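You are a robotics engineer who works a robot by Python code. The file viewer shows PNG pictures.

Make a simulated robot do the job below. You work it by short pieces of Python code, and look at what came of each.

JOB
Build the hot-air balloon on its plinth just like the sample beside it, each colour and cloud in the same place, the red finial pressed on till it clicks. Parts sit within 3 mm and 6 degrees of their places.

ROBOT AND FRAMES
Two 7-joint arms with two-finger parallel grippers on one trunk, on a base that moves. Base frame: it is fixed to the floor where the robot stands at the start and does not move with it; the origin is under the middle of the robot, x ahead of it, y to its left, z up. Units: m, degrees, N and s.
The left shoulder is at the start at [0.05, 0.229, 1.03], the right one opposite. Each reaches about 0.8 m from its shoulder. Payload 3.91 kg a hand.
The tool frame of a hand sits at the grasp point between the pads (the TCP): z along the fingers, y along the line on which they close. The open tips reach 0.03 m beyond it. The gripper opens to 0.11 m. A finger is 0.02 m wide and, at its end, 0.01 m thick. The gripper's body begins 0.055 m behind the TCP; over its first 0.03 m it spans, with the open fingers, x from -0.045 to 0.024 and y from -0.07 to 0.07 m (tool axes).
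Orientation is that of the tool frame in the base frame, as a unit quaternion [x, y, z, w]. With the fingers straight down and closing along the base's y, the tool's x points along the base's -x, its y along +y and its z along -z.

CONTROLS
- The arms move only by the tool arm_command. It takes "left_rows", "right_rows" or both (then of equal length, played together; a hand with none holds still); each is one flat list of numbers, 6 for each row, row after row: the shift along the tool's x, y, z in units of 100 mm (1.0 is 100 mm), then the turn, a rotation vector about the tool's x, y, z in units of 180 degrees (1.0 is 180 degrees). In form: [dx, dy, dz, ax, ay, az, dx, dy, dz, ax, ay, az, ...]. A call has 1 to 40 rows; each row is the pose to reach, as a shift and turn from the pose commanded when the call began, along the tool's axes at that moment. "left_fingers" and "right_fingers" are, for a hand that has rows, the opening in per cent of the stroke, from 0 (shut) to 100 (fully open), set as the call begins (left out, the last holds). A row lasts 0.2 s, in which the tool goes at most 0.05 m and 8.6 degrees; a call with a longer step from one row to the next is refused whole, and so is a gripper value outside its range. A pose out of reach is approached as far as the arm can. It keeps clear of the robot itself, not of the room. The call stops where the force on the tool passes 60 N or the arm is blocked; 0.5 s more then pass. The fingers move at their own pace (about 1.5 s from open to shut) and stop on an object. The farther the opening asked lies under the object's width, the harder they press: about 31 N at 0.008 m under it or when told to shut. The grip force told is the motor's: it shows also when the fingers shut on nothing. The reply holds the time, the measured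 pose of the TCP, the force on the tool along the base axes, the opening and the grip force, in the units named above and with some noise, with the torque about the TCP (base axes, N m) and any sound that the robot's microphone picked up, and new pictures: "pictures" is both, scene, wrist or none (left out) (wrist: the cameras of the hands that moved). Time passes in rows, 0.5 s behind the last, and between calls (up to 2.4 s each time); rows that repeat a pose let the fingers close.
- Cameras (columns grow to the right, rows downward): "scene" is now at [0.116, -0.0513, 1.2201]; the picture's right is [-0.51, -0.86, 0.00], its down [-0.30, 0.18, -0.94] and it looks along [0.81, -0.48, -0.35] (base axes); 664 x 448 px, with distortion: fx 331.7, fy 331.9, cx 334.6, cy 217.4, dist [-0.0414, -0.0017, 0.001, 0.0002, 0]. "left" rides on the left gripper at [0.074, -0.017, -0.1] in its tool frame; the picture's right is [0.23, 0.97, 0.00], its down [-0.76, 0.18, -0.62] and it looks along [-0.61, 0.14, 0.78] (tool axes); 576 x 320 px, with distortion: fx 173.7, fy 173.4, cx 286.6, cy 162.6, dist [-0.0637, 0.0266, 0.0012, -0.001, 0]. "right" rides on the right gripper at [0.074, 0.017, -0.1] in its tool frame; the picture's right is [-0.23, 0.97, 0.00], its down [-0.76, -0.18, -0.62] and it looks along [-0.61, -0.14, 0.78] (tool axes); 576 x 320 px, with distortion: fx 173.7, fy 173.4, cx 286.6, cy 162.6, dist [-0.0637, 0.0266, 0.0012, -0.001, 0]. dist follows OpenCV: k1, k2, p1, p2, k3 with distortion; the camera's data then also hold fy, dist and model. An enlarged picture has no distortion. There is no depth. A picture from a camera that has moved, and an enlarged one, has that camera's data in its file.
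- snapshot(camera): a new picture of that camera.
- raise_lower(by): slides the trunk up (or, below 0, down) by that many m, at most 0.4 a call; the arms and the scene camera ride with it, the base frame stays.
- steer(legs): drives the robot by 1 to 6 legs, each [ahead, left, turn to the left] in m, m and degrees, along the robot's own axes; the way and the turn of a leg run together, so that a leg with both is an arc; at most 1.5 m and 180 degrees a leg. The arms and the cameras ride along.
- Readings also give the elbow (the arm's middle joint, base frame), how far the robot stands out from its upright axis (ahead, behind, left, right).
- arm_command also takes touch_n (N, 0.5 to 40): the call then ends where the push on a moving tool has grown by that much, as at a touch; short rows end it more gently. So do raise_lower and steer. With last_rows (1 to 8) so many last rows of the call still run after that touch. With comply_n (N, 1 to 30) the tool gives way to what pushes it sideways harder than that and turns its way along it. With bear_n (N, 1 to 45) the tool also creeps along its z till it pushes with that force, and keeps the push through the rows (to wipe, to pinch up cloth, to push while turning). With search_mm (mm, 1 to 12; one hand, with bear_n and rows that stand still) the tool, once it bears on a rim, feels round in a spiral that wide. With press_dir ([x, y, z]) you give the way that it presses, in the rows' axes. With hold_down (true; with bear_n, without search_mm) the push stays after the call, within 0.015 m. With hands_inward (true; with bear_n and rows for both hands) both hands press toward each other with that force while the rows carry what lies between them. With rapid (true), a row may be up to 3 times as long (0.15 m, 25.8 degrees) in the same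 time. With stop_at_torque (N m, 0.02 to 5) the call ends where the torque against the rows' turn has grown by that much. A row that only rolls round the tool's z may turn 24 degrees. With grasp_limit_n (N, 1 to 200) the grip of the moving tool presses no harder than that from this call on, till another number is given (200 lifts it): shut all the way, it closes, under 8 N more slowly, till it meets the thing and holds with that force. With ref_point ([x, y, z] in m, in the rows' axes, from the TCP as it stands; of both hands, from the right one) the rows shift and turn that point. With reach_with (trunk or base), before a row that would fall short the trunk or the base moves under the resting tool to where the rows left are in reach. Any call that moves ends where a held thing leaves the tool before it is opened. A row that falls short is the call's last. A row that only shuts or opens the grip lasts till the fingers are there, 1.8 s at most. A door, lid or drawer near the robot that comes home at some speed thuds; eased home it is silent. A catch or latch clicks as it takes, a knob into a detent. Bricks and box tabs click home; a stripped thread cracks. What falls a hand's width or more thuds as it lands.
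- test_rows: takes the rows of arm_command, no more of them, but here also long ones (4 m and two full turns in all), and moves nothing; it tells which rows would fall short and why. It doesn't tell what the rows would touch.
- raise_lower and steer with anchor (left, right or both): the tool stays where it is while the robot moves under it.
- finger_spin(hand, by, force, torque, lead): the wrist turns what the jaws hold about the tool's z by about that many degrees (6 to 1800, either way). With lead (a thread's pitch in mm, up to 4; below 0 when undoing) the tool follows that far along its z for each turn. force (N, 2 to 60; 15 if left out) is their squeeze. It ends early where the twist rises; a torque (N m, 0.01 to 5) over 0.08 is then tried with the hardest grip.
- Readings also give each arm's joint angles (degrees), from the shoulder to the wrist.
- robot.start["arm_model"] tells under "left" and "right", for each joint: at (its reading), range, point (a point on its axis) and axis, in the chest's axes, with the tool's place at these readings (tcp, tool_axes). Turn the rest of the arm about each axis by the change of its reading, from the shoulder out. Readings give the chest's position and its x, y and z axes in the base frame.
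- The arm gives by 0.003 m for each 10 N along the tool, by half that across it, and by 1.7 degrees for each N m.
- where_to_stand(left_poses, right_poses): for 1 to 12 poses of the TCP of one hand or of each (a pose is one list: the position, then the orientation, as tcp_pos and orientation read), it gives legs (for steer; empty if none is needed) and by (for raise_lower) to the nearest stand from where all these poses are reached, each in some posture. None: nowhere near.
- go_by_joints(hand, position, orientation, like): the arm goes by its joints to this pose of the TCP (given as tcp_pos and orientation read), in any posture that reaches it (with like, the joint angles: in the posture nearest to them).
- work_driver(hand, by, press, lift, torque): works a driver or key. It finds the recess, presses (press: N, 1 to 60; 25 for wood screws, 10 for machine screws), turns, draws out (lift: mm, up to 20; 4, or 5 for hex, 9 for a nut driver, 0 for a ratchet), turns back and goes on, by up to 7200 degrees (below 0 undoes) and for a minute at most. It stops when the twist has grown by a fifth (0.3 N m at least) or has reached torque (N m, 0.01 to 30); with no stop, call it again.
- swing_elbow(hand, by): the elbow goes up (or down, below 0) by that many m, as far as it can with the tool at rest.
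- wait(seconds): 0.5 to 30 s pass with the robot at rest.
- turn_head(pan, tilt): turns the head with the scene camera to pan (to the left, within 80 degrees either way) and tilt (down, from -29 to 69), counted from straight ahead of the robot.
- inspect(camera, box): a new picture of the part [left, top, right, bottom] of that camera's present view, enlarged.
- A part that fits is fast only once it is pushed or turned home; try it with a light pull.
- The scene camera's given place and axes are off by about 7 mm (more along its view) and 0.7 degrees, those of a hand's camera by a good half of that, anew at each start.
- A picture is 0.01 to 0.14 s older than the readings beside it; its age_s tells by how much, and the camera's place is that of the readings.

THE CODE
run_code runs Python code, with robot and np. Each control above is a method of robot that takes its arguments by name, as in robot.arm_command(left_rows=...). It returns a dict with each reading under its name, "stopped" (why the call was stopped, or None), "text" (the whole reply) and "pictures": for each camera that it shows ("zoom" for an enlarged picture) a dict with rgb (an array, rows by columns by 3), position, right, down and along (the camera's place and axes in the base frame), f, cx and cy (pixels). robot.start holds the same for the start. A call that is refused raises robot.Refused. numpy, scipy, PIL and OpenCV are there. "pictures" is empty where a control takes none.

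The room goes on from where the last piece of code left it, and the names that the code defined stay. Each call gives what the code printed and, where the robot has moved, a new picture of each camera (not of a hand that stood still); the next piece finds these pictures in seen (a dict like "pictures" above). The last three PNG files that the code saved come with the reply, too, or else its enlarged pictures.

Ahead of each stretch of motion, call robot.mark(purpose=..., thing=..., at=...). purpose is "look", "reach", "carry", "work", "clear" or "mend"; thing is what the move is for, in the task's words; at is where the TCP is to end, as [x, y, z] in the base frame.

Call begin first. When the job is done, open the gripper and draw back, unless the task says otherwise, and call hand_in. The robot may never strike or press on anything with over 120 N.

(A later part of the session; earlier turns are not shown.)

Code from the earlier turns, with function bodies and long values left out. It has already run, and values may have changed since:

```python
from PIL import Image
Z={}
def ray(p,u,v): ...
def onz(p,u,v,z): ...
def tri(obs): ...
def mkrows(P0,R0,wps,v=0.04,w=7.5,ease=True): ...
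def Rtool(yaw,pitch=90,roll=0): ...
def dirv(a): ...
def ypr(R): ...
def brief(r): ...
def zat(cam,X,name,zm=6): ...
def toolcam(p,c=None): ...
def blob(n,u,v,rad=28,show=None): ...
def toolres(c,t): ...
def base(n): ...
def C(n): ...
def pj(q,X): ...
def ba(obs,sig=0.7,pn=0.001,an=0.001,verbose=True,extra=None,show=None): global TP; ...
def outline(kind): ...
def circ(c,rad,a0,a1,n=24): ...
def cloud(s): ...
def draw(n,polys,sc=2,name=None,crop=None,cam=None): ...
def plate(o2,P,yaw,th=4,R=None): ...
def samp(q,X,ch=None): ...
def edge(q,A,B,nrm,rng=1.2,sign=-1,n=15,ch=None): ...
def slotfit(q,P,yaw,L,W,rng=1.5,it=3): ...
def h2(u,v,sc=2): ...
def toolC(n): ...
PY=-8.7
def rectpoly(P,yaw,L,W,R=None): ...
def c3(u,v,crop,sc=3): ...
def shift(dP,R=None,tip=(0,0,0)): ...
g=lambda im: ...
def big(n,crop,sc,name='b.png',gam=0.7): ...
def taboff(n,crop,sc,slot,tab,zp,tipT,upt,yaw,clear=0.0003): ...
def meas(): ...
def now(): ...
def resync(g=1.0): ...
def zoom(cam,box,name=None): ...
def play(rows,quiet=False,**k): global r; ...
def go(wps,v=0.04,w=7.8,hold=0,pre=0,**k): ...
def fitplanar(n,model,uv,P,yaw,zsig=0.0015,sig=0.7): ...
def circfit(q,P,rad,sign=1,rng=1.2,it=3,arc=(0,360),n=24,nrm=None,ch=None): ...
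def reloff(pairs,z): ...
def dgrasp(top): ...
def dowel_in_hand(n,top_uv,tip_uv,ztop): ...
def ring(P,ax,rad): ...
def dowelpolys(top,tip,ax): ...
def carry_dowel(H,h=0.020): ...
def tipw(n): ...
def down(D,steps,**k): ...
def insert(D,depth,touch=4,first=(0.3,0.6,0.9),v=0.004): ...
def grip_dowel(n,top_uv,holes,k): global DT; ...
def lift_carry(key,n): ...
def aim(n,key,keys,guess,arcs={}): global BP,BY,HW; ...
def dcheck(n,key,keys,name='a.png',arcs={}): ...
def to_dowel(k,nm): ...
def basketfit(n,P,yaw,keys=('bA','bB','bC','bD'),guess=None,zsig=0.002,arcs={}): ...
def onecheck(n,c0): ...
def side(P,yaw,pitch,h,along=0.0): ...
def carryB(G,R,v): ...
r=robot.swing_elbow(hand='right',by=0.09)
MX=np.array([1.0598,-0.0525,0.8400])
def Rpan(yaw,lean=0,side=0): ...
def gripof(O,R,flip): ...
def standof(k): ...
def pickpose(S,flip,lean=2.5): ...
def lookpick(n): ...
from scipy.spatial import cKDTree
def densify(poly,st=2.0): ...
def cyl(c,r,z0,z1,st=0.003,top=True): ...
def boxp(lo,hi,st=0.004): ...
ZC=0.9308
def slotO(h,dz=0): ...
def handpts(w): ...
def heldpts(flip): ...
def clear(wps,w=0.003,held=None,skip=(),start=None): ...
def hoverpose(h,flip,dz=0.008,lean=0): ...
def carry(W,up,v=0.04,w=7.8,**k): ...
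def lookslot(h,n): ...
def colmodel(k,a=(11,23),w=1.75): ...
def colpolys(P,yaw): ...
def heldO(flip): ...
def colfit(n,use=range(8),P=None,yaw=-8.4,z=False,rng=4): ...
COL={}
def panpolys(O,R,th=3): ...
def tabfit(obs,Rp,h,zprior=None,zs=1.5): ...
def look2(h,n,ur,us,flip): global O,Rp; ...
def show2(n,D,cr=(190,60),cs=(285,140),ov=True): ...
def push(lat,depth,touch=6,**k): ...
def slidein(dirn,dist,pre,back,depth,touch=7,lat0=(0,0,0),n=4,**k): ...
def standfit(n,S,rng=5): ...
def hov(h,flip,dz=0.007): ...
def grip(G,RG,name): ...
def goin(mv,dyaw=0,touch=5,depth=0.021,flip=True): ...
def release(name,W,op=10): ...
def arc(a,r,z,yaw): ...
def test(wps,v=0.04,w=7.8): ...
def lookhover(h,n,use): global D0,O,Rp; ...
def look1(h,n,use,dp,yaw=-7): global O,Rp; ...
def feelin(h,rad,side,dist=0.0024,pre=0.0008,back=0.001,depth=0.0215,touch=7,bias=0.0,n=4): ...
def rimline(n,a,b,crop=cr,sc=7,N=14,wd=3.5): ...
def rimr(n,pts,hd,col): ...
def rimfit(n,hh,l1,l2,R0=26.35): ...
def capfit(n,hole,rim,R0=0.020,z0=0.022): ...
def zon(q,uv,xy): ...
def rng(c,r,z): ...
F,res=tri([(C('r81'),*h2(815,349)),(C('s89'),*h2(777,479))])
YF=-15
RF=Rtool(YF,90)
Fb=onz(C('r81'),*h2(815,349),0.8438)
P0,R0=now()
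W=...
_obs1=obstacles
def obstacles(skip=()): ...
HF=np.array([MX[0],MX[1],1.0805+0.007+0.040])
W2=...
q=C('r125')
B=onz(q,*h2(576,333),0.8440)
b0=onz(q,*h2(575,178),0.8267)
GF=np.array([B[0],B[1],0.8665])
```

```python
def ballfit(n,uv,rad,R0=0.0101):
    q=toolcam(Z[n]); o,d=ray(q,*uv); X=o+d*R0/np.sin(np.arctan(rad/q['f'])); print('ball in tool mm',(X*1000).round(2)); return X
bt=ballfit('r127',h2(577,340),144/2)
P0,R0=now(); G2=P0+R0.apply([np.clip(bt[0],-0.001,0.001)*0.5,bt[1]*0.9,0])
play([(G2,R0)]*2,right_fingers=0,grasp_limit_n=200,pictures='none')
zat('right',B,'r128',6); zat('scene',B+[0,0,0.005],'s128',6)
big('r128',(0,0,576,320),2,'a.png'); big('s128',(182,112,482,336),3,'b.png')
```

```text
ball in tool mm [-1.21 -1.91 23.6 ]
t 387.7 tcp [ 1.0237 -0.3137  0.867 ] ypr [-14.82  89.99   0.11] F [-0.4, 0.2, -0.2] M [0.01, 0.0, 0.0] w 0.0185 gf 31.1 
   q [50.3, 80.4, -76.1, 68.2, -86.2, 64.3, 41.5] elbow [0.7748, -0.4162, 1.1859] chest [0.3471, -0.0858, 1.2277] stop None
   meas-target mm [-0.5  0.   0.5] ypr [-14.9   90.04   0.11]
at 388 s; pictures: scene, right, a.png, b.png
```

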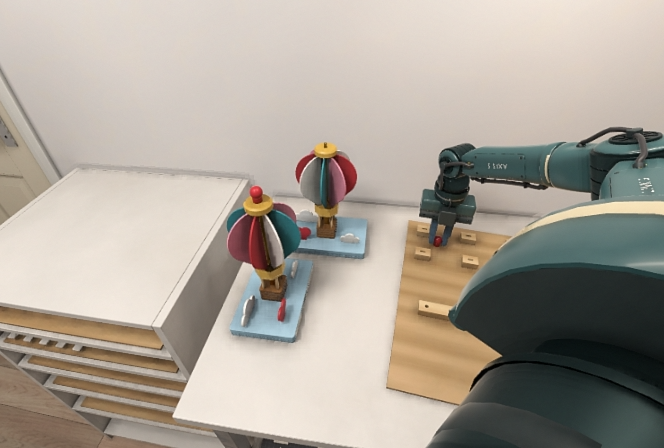

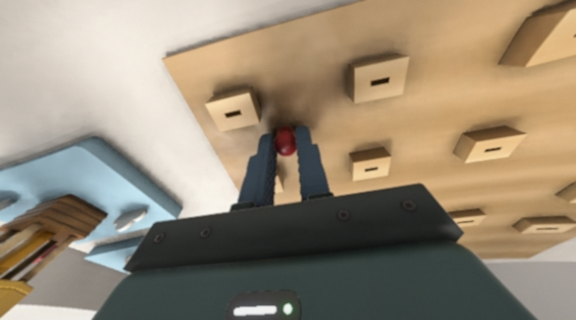

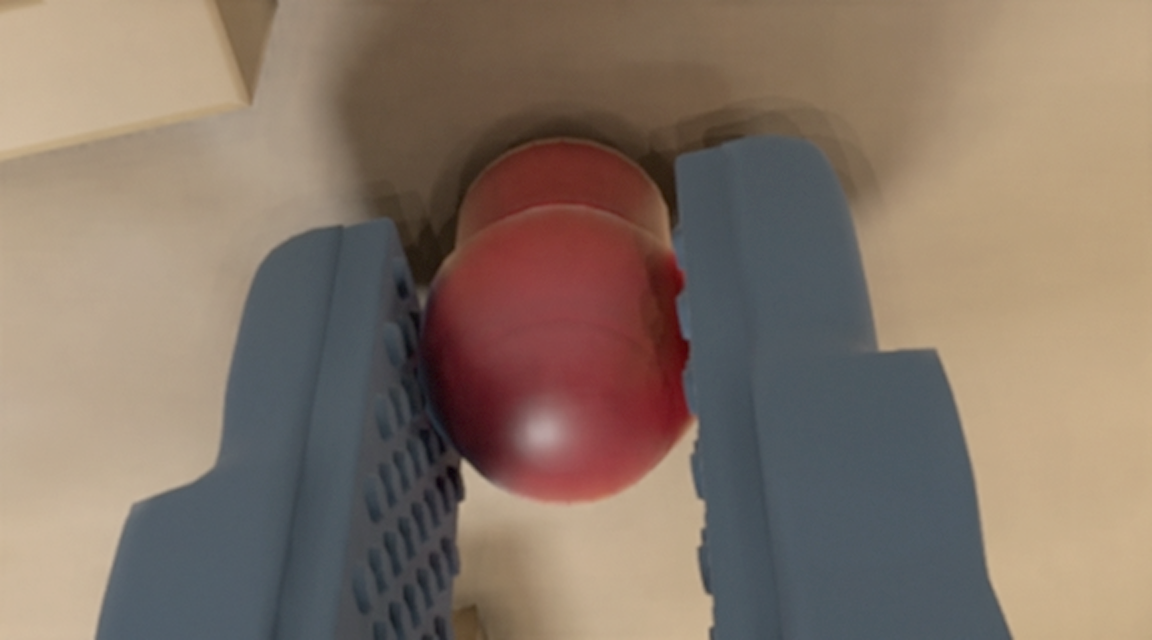

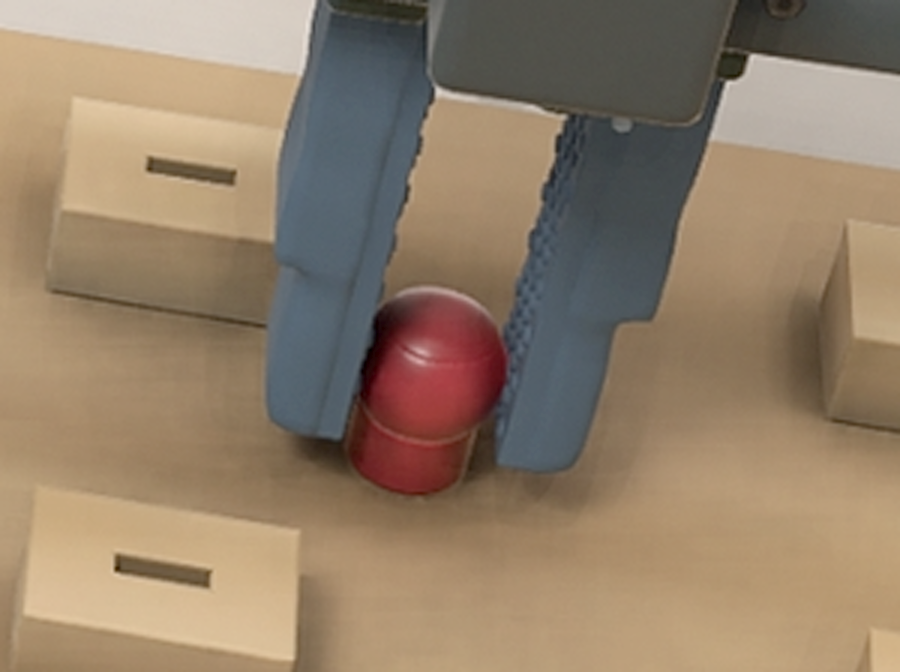

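```python
bt=ballfit('r128',h2(566,356),144/2)
HF=np.array([MX[0]+0.0002,MX[1]+0.0003,1.0810+0.007])-RF.apply([bt[0],0,0.0403])
P0,R0=now()
W2=[(P0+[0,0.002,0.04],RF),(np.array([1.035,-0.25,1.03]),RF),(np.array([1.052,-0.12,1.13]),RF),(HF+[-0.002,-0.02,0.008],RF),(HF+[0,-0.004,0.003],RF),(HF,RF)]
if test(W2+[(HF-[0,0,0.025],RF)]):
    robot.mark(purpose='carry',thing='red finial',at=(HF-[0,0,0.010]).tolist())
    rows=mkrows(P0,R0,W2[:4],0.04,7.8)[:-1]; rows+=mkrows(rows[-1][0],R0,W2[3:],0.008,7.8,False)
    play(rows,pictures='none')
    zat('right',MX+[0,0,0.245],'r129',6); zat('scene',MX+[0,0,0.245],'s129',6)
    big('r129',(0,0,576,320),2,'a.png'); big('s129',(222,134,442,314),5,'b.png')
```

```text
ball in tool mm [-1.18 -0.06 23.91]
13 every row is in reach
t 391.3 tcp [ 1.0591 -0.0537  1.1293] ypr [-14.93  90.     0.  ] F [-0.7, 1.2, 0.1] M [0.01, 0.0, 0.0] w 0.0185 gf 31.1 
   q [87.5, 47.0, -64.0, 54.5, -106.1, 108.4, 60.0] elbow [0.8411, -0.2427, 1.2309] chest [0.3466, -0.0855, 1.2314] stop None
   meas-target mm [-1.9 -1.2  1.1] ypr [-1.499e+01  8.991e+01  2.000e-02]
at 391 s; pictures: scene, right, a.png, b.png
```

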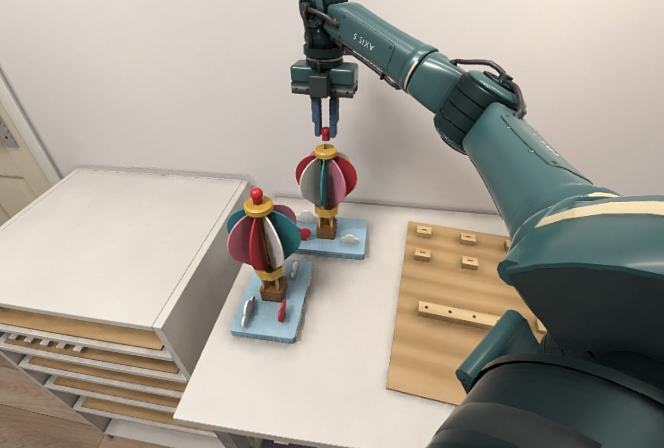

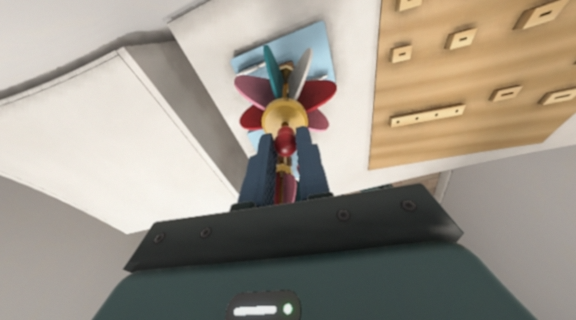

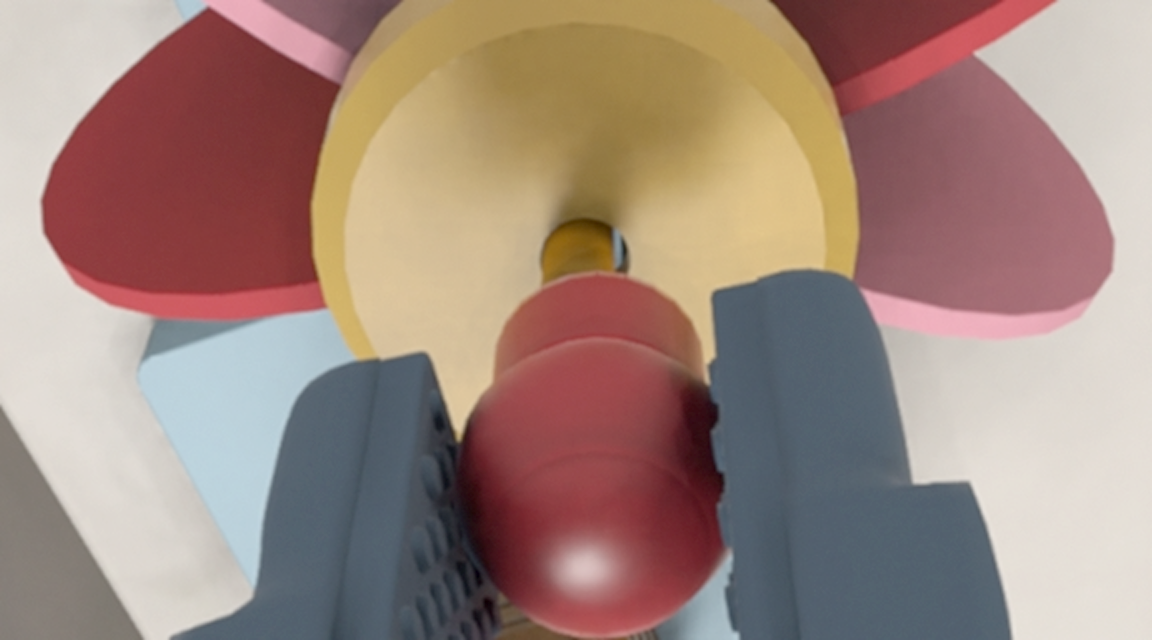

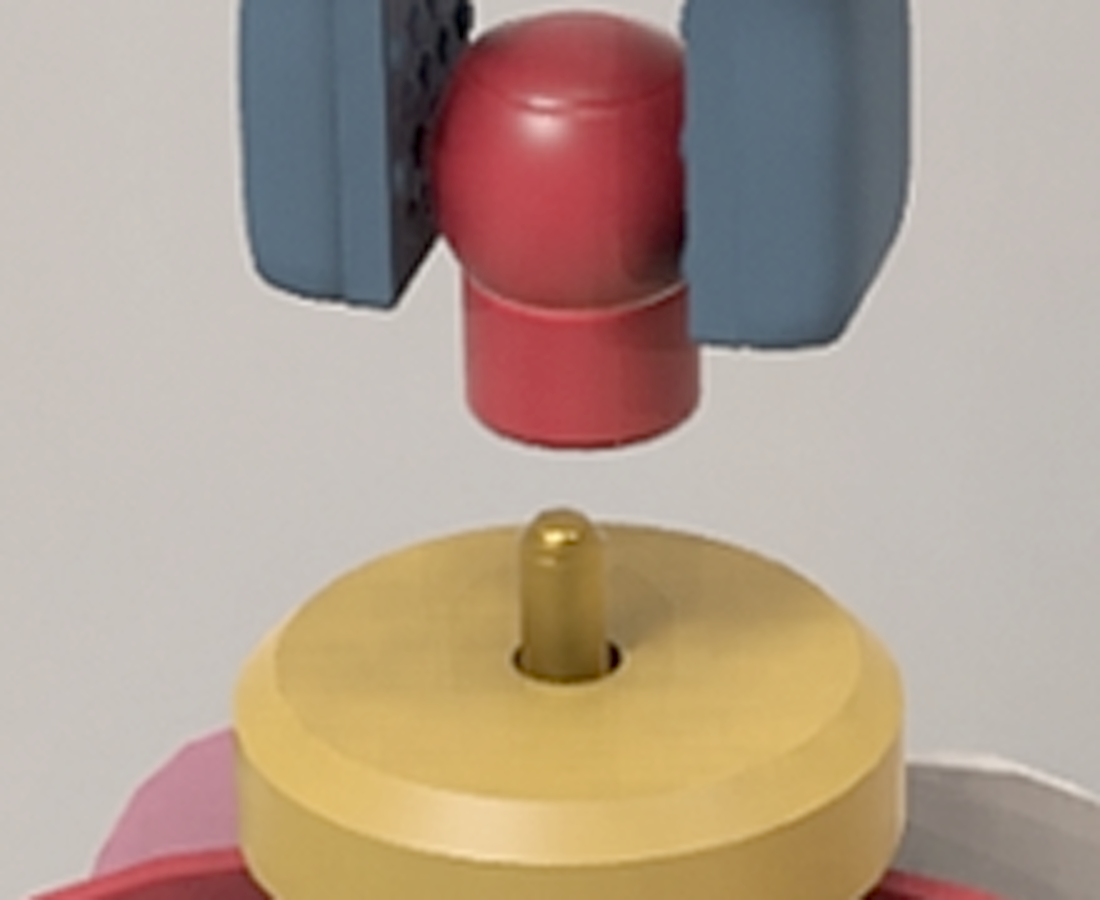

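```python
cs=(222,134)
qh=C('r129'); e=(qh['position']-MX)*[1,1,0]; e/=np.linalg.norm(e)
qs=C('s129'); es=(qs['position']-MX)*[1,1,0]; es/=np.linalg.norm(es)
mv=reloff([('s129',c3(565.5,684,cs,5),c3(585.5,449,cs,5),es*0.005),('r129',h2(578,219),h2(599,273),e*0.005)],1.069)
print('hand: mast foot',onz(qh,*h2(578,219),1.069)-0.003*e,'finial',toolC('r129')[0]+toolC('r129')[1].apply([bt[0],0,0.0403]))
```

```text
move mm [  0.59   1.65 -20.22] res px [-0. -0.  0. -0.]
hand: mast foot [ 1.06042648 -0.05117802  1.069     ] finial [ 1.05914945 -0.05282887  1.0885446 ]
at 391 s; pictures: none, as the robot has not moved
```

```python
P0,R0=now(); lat=np.array([0.0008,0.0012,0]); rows=[(P0+lat*min(1,z/5)-[0,0,z*1e-3],R0) for z in (2,5,7.5,10,12.5,15,17,19,20.5)]
z0=meas()[0]; play(rows,touch_n=6,pictures='none'); print(((meas()[0]-z0)*1000).round(1))
zat('right',MX+[0,0,0.24],'r130',6); zat('scene',MX+[0,0,0.24],'s130',6)
big('r130',(0,0,576,320),2,'a.png'); big('s130',(222,134,442,314),5,'b.png')
```

```text
t 393.7 tcp [ 1.0588 -0.0502  1.1115] ypr [-1.482e+01  8.989e+01 -1.000e-02] F [0.7, -1.1, 0.2] M [-0.02, 0.01, 0.0] w 0.0185 gf 31.2 
   q [85.5, 47.3, -64.1, 55.3, -105.9, 106.5, 60.4] elbow [0.8436, -0.2435, 1.2232] chest [0.3465, -0.0856, 1.2314] stop stopped in row 9 (right hand): the force on the tool changed by as much as was asked; the commanded pose now lies on the row's line, as far along as the tool got
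   > stopped in row 9 (right hand): the force on the tool changed by as much as was asked; the commanded pose now lies on the row's line, as far along as the tool got
   meas-target mm [-1.7  0.9  3.2] ypr [-1.492e+01  8.987e+01 -1.000e-02]
[  0.    2.7 -17.9]
at 394 s; pictures: scene, right, a.png, b.png
```

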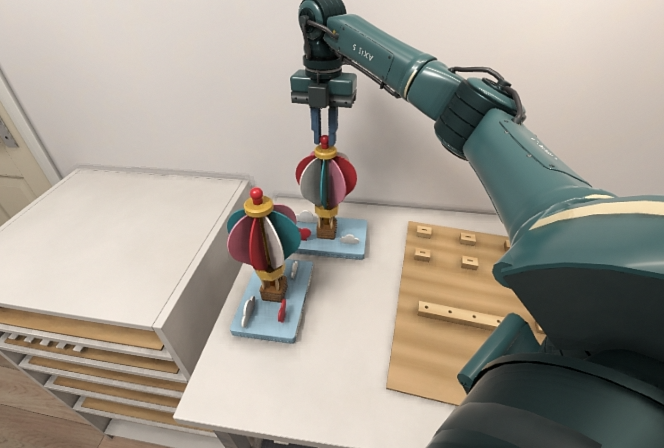

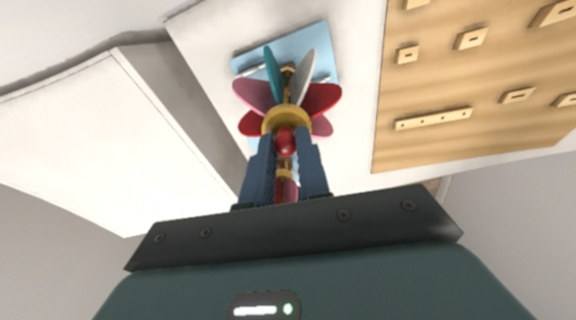

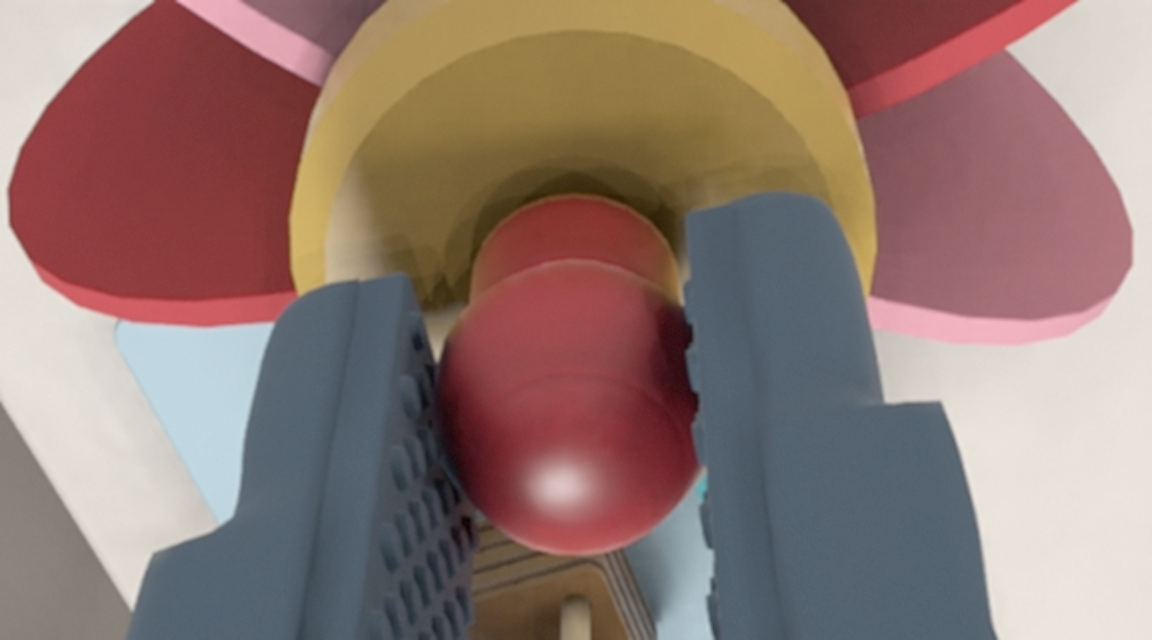

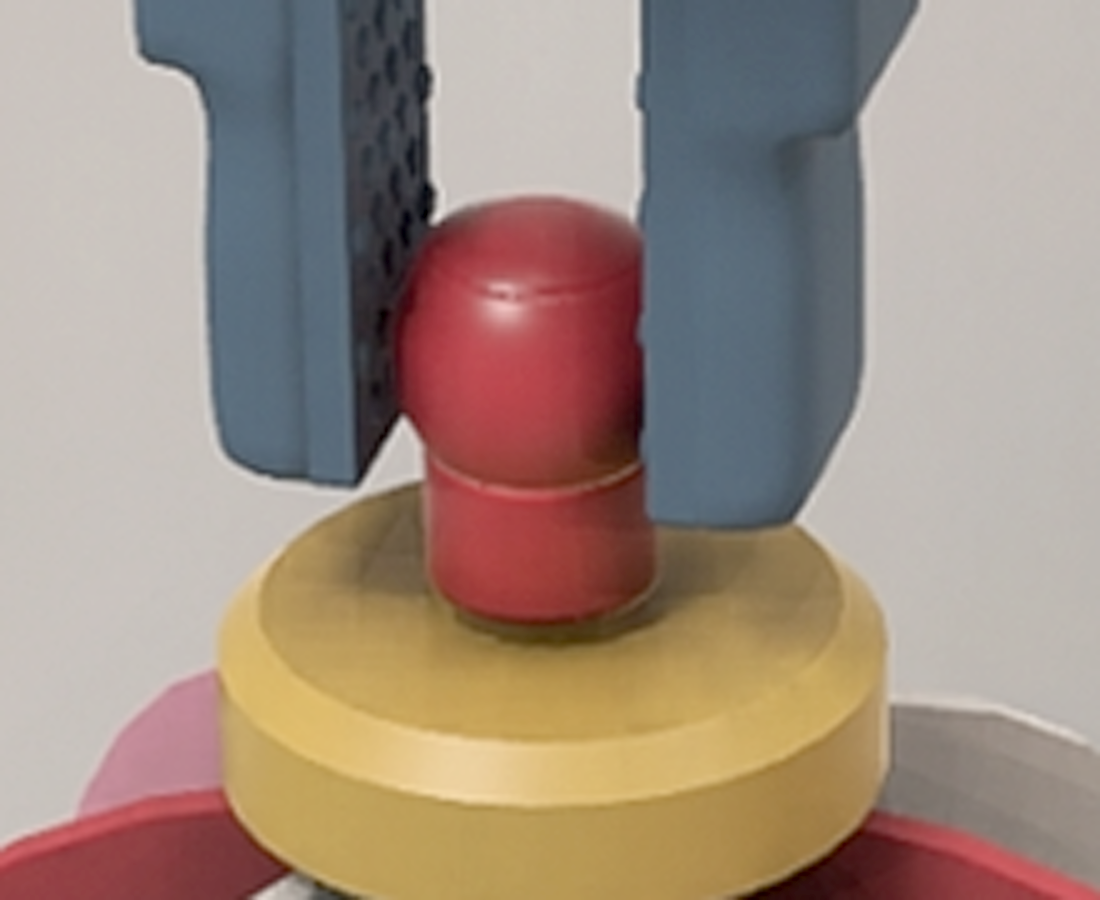

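```python
P0,R0=now(); robot.mark(purpose='work',thing='red finial',at=(P0-[0,0,0.002]).tolist())
rows=[(P0+np.array([0,-0.0003,0])-[0,0,z*1e-3],R0) for z in (1.5,3,4.5,6,7.5,9,10)]
z0=meas()[0]; play(rows,touch_n=25,pictures='none'); print(((meas()[0]-z0)*1000).round(1)); print(r['text'][-900:]); print([k for k in r if 'sound' in k.lower()])
zat('right',MX+[0,0,0.24],'r131',6); zat('scene',MX+[0,0,0.24],'s131',6)
big('s131',(222,134,442,314),5,'b.png')
```

```text
t 395.4 tcp [ 1.0603 -0.0508  1.1103] ypr [-14.82  89.67  -0.16] F [2.5, -0.5, 16.7] M [-0.13, 0.06, -0.01] w 0.0185 gf 31.3 
   q [85.2, 47.4, -64.1, 55.3, -106.0, 106.0, 60.3] elbow [0.8416, -0.2458, 1.2187] chest [0.345, -0.0857, 1.2308] stop None
   > heard: snap
   meas-target mm [ 0.3 -0.1  9.2] ypr [-14.91  89.72  -0.09]
[ 0.3 -0.4 -0.8]
 0.6, -0.2]
left_moment: [0.0, 0.01, -0.03]
left_grip_width: 0.1102
left_finger_force: 0.0
left_joint angles: [100.8, 109.6, -89.0, 134.3, -84.7, 100.5, -154.9]
left_elbow: [-0.024, 0.2927, 1.2162]
right_tcp_pos: [1.0603, -0.0508, 1.1103]
right_orientation: [0.992, -0.129, 0.003, -0.001]
right_ft_force: [2.5, -0.5, 16.7]
right_moment: [-0.13, 0.06, -0.01]
right_grip_width: 0.0185
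right_finger_force: 31.3
right_joint angles: [85.2, 47.4, -64.1, 55.3, -106.0, 106.0, 60.3]
right_elbow: [0.8416, -0.2458, 1.2187]
right joints allow a turn about the tool's z of: [110.0, -230.0]
trunk travel left (down, up): [-0.45, 0.053]
robot x, y, heading: [0.3482, -0.0867, 40.4]
stands out: [0.622, 0.295, 0.587, 0.535]
chest position: [0.345, -0.0857, 1.2308]
chest axes: [[0.7588, 0.6513, 0.0012], [-0.6513, 0.7588, -0.0008], [-0.0014, -0.0002, 1.0]]
head pan, tilt: [-41.9, 40.0]
heard: snap
stops so far: 1
[]
at 395 s; pictures: scene, b.png
```

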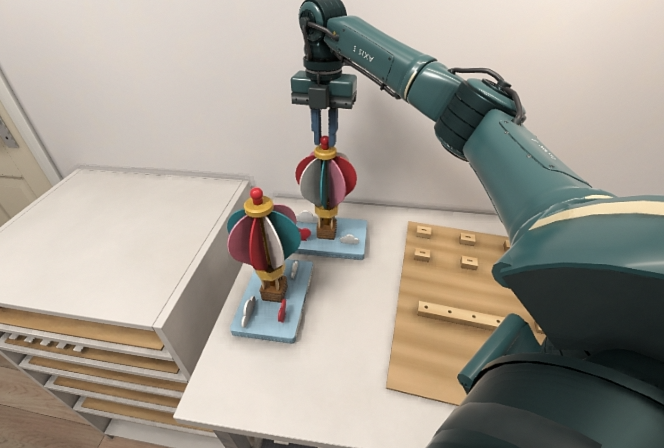

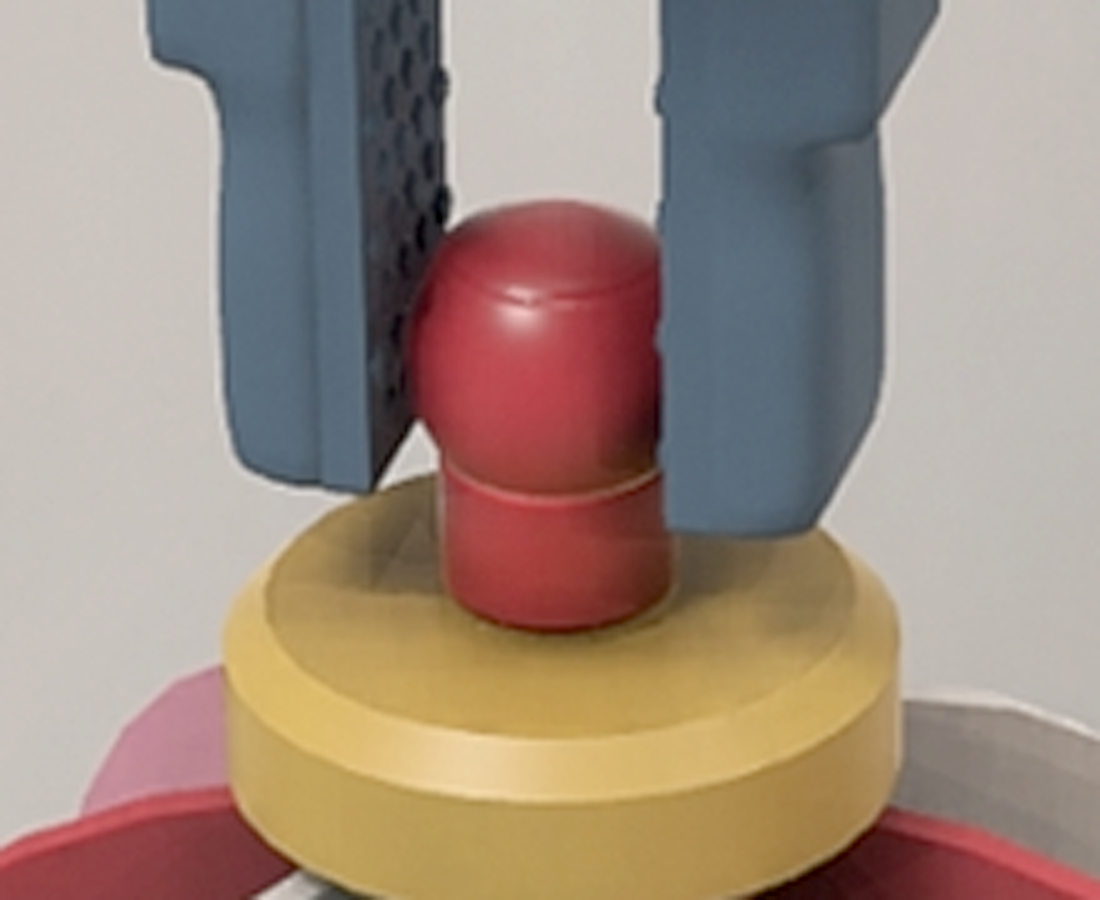

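```python
P0,R0=now(); robot.mark(purpose='work',thing='red finial',at=meas()[0].tolist())
rows=[(P0+np.array([0,0,z*1e-3]),R0) for z in (3,6.5,9,10.3,10.8,10.8)]
z0=meas()[0]; play(rows,pictures='none'); print(((meas()[0]-z0)*1000).round(1))
zat('scene',MX+[0,0,0.24],'s132',6); big('s132',(222,134,442,314),5,'b.png')
```

```text
t 396.7 tcp [ 1.0606 -0.0507  1.1103] ypr [-14.82  89.99   0.11] F [-1.0, -0.1, -5.1] M [-0.02, -0.04, 0.01] w 0.0185 gf 30.9 
   q [85.4, 47.3, -64.2, 55.2, -105.9, 106.5, 60.3] elbow [0.8422, -0.242, 1.22] chest [0.3482, -0.0859, 1.23] stop None
   meas-target mm [ 0.9 -0.1 -1.3] ypr [-14.89  90.01   0.11]
[ 0.5 -0.   0.3]
at 397 s; pictures: scene, b.png
```

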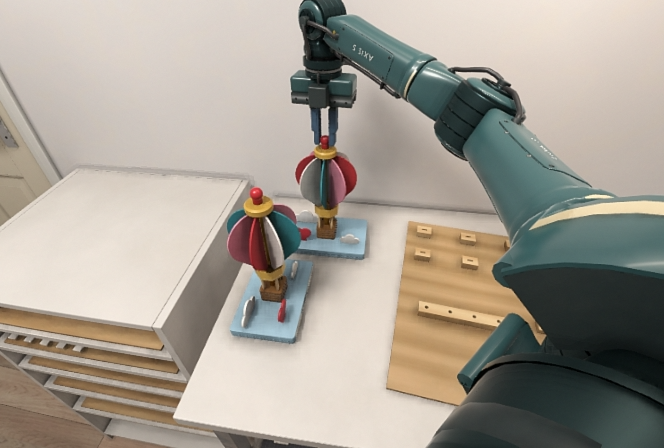

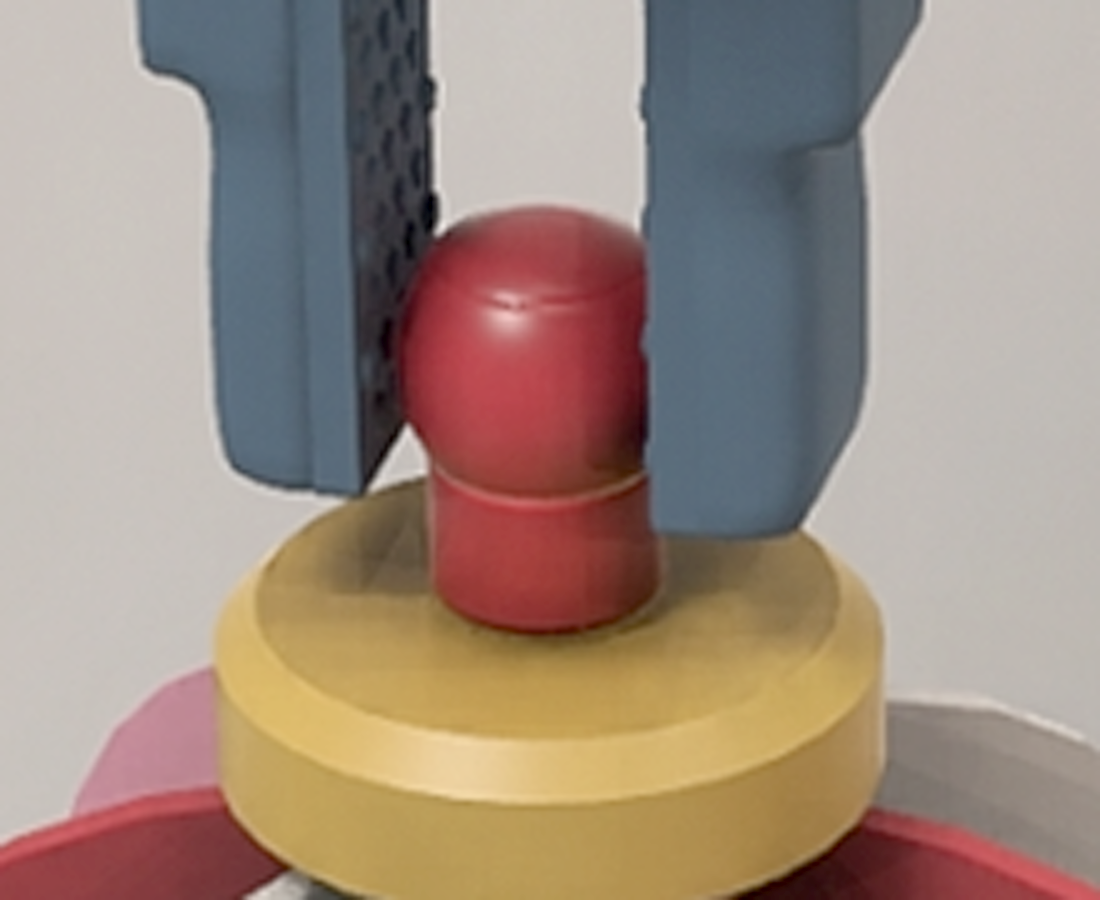

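```python
P0,R0=now()
W=[(P0+[0,0,0.03],R0),(P0+[-0.015,-0.03,0.045],R0),(np.array([0.97,-0.25,1.135]),R0),(np.array([0.93,-0.33,1.11]),R0)]
if test(W):
    robot.mark(purpose='clear',thing='red finial',at=W[-1][0].tolist())
    go(W,v=0.035,pre=2,right_fingers=100,pictures='none')
    zat('scene',MX+[0,0,0.13],'s133',3); zat('scene',np.array([0.880,0.053,0.965]),'s134',2.6)
    a=big('s133',(170,0,500,448),2,None); b=big('s134',(170,0,500,448),2,None); Image.fromarray(np.hstack([b,a])).save('a.png')
    zat('scene',MX+[0,0,0.03],'s135',6); big('s135',(0,0,664,448),2,'b.png')
    zat('scene',np.array([0.880,0.053,0.87]),'s136',4); big('s136',(0,0,664,448),2,'c.png')
```

```text
11 every row is in reach
t 401.4 tcp [ 0.9302 -0.3312  1.1099] ypr [-14.82  90.     0.  ] F [-0.3, 0.1, -0.1] M [0.04, 0.01, -0.01] w 0.11 gf 0.1 
   q [73.8, 105.9, -64.9, 101.7, -83.7, 98.3, 52.6] elbow [0.6855, -0.4971, 1.256] chest [0.3464, -0.0855, 1.227] stop None
   meas-target mm [ 0.3 -1.1 -0.1] ypr [-1.493e+01  8.992e+01 -3.000e-02]
at 401 s; pictures: scene, right, a.png, b.png, c.png
```

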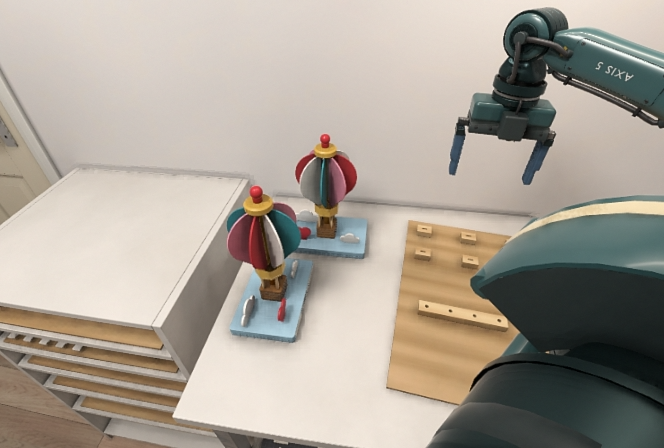

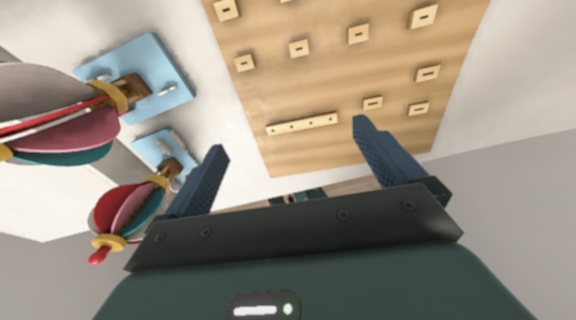

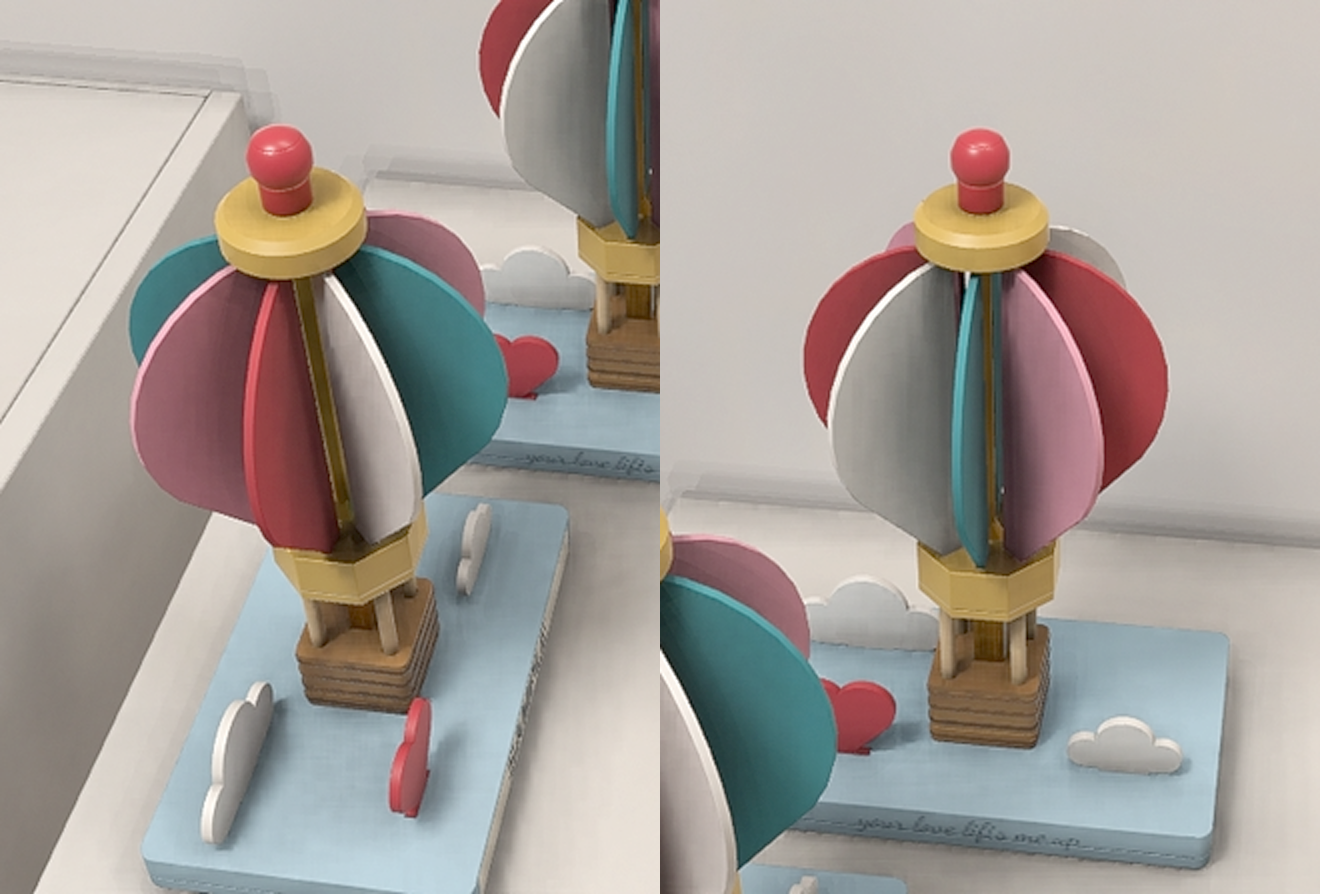

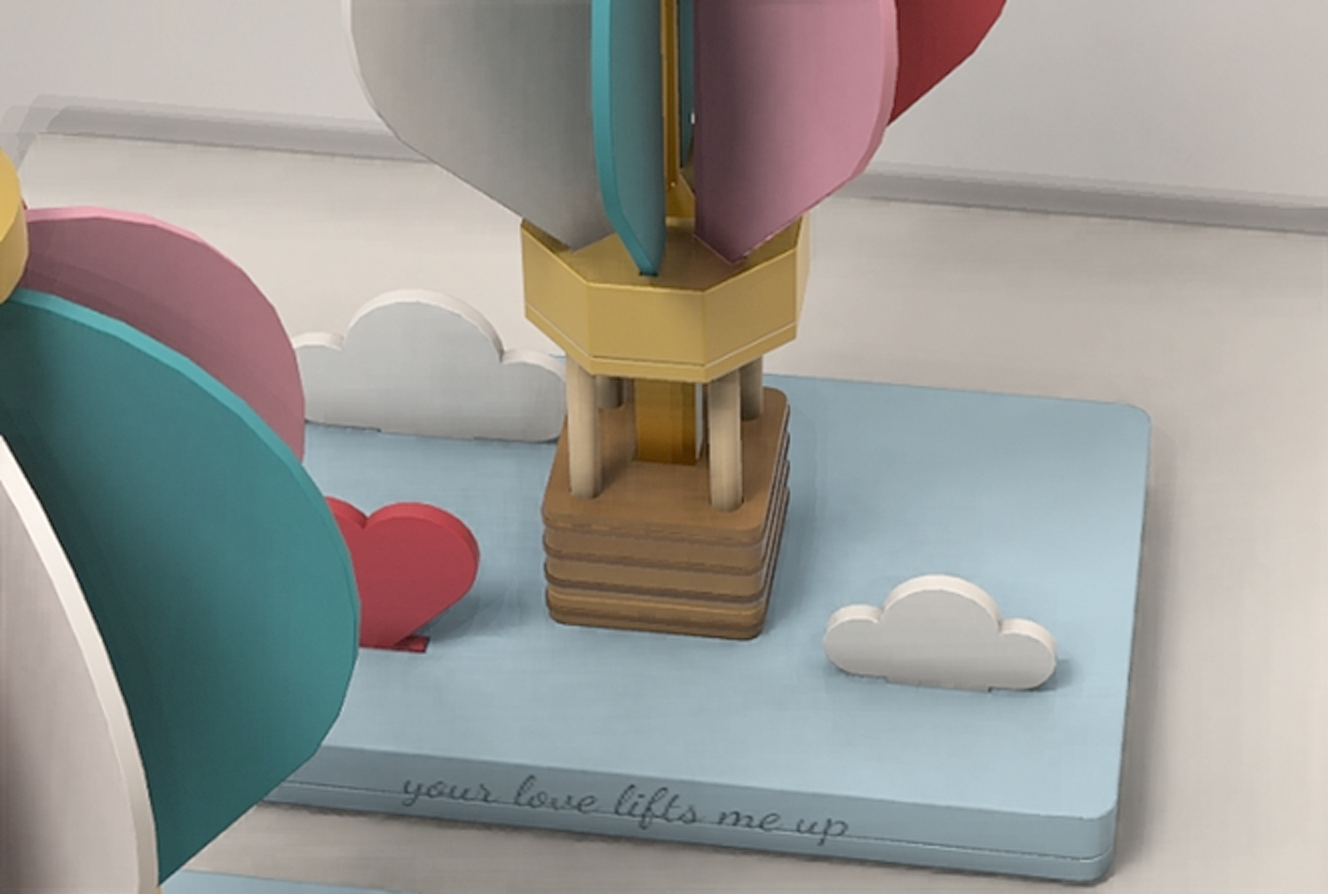

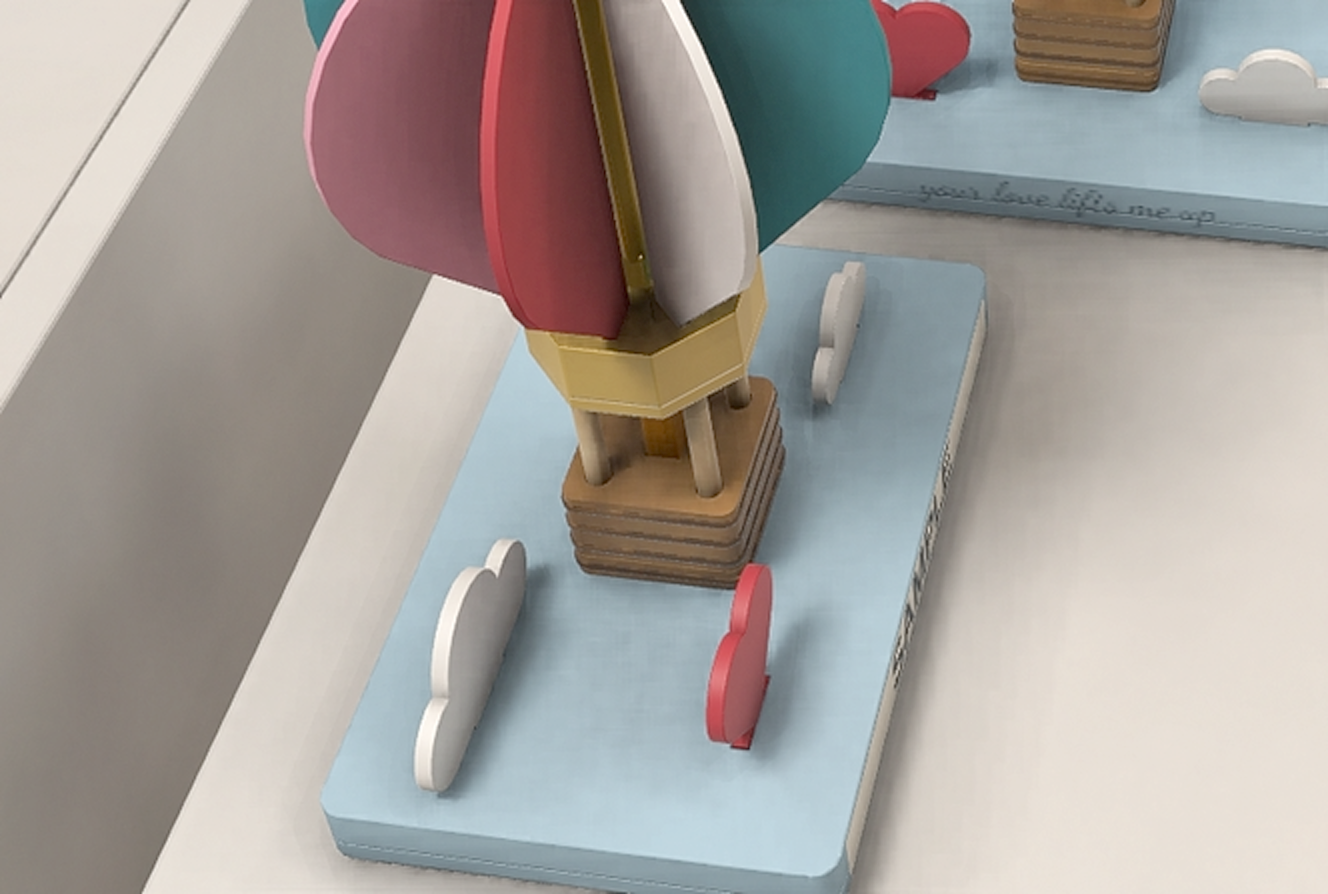

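```python
xy=COL['s85'][0]
zat('scene',MX+[0,0,0.16],'s137',4)
pol=[(rng(xy,0.023,0.840+0.2168),(255,0,0)),(rng(xy,0.020,0.840+0.2288),(0,0,255))]+colpolys(xy,PY)[-1:]+[(np.array([[xy[0],xy[1],0.840+0.2466]]),(0,255,0))]
for k in range(2,7): pol+=[(pp,(0,255,0)) for pp,_ in panpolys(np.array([*(xy+0.0113*dirv(PY+45*k))[:2],ZC-0.018]),Rpan(PY+45*k))[:1]]
draw('s137',pol,3,'a.png',crop=(180,10,490,420))
q=C('s135'); V=[onz(q,*h2(*u),ZC) for u in [(589,284),(704,292)]]; print('collar front flat heading',np.degrees(np.arctan2(*(V[1]-V[0])[1::-1]))+90)
E=[onz(q,*h2(*u),0.840) for u in [(335,746),(1085,812)]]; print('plinth edge',np.degrees(np.arctan2(*(E[1]-E[0])[1::-1]))+90)
zat('right',MX+[0,0,0.12],'r138',2.2); big('r138',(0,0,576,320),2,'b.png')
```

```text
collar front flat heading -7.322798222810377
plinth edge -7.9221089856743845
at 401 s; pictures: a.png, b.png
```

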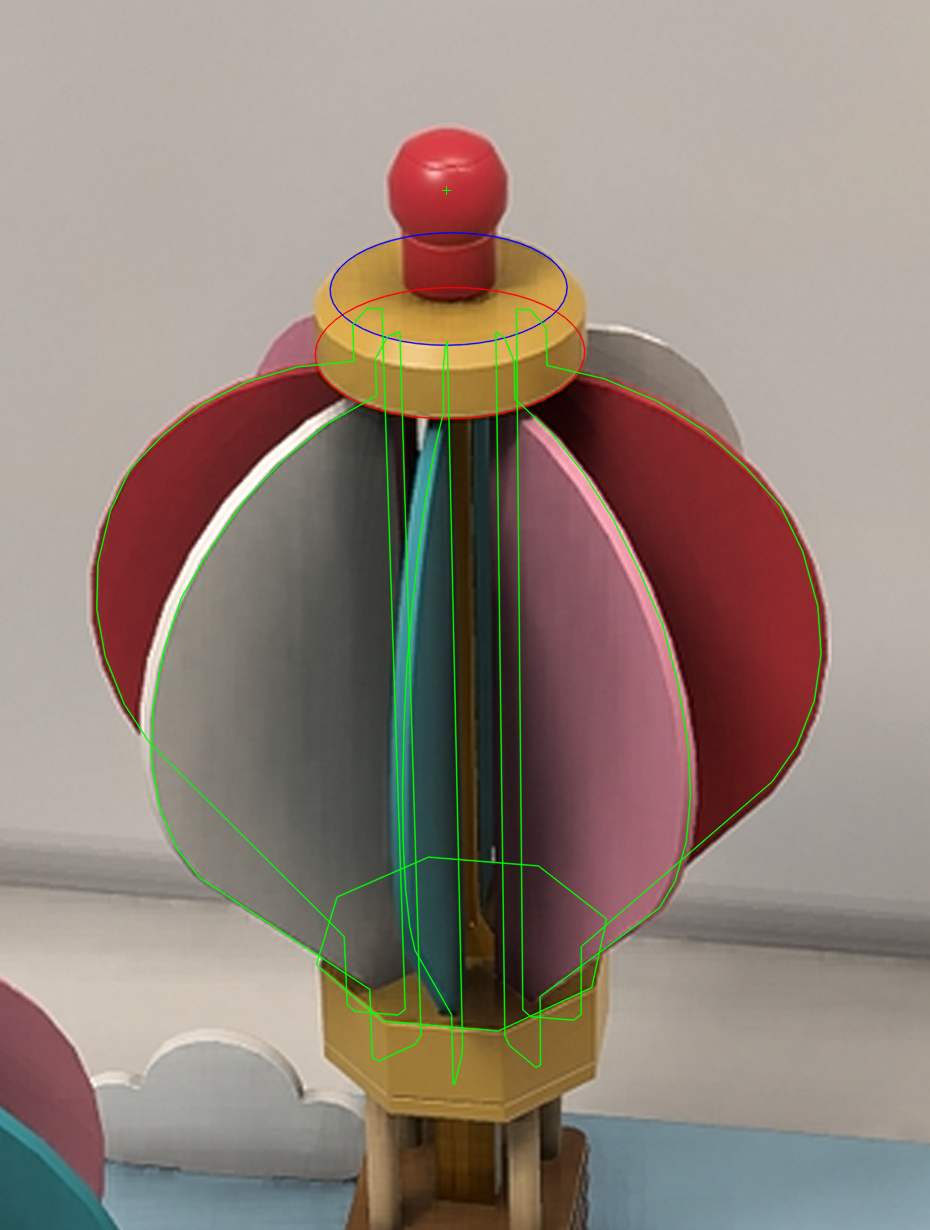

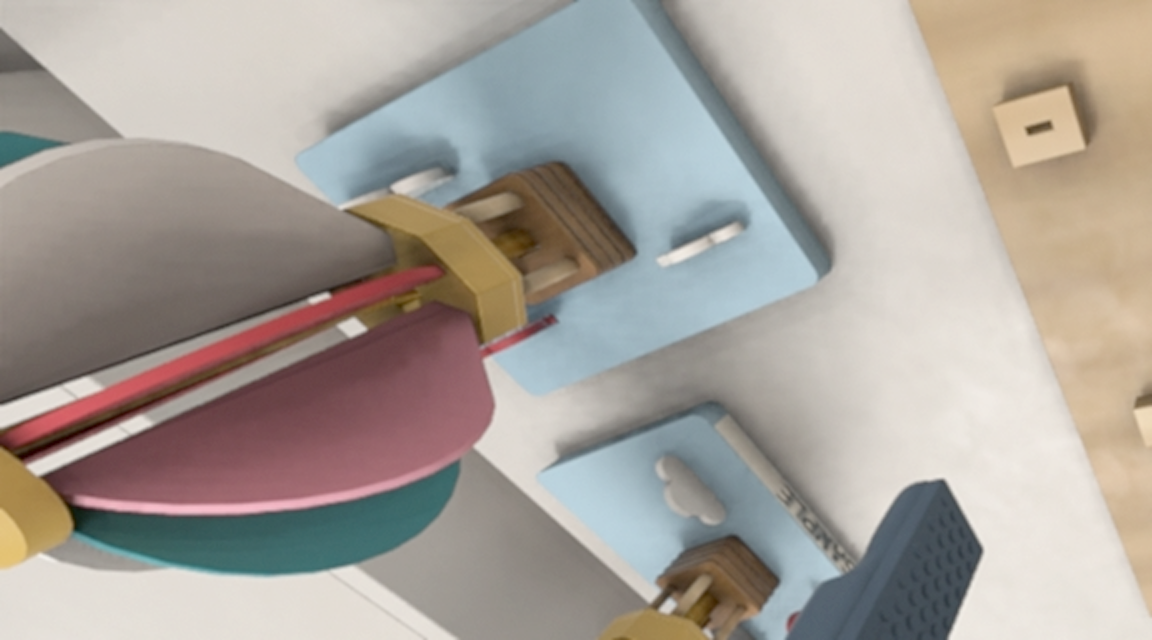

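Request:
hand_in()

```text
Handed in.
```

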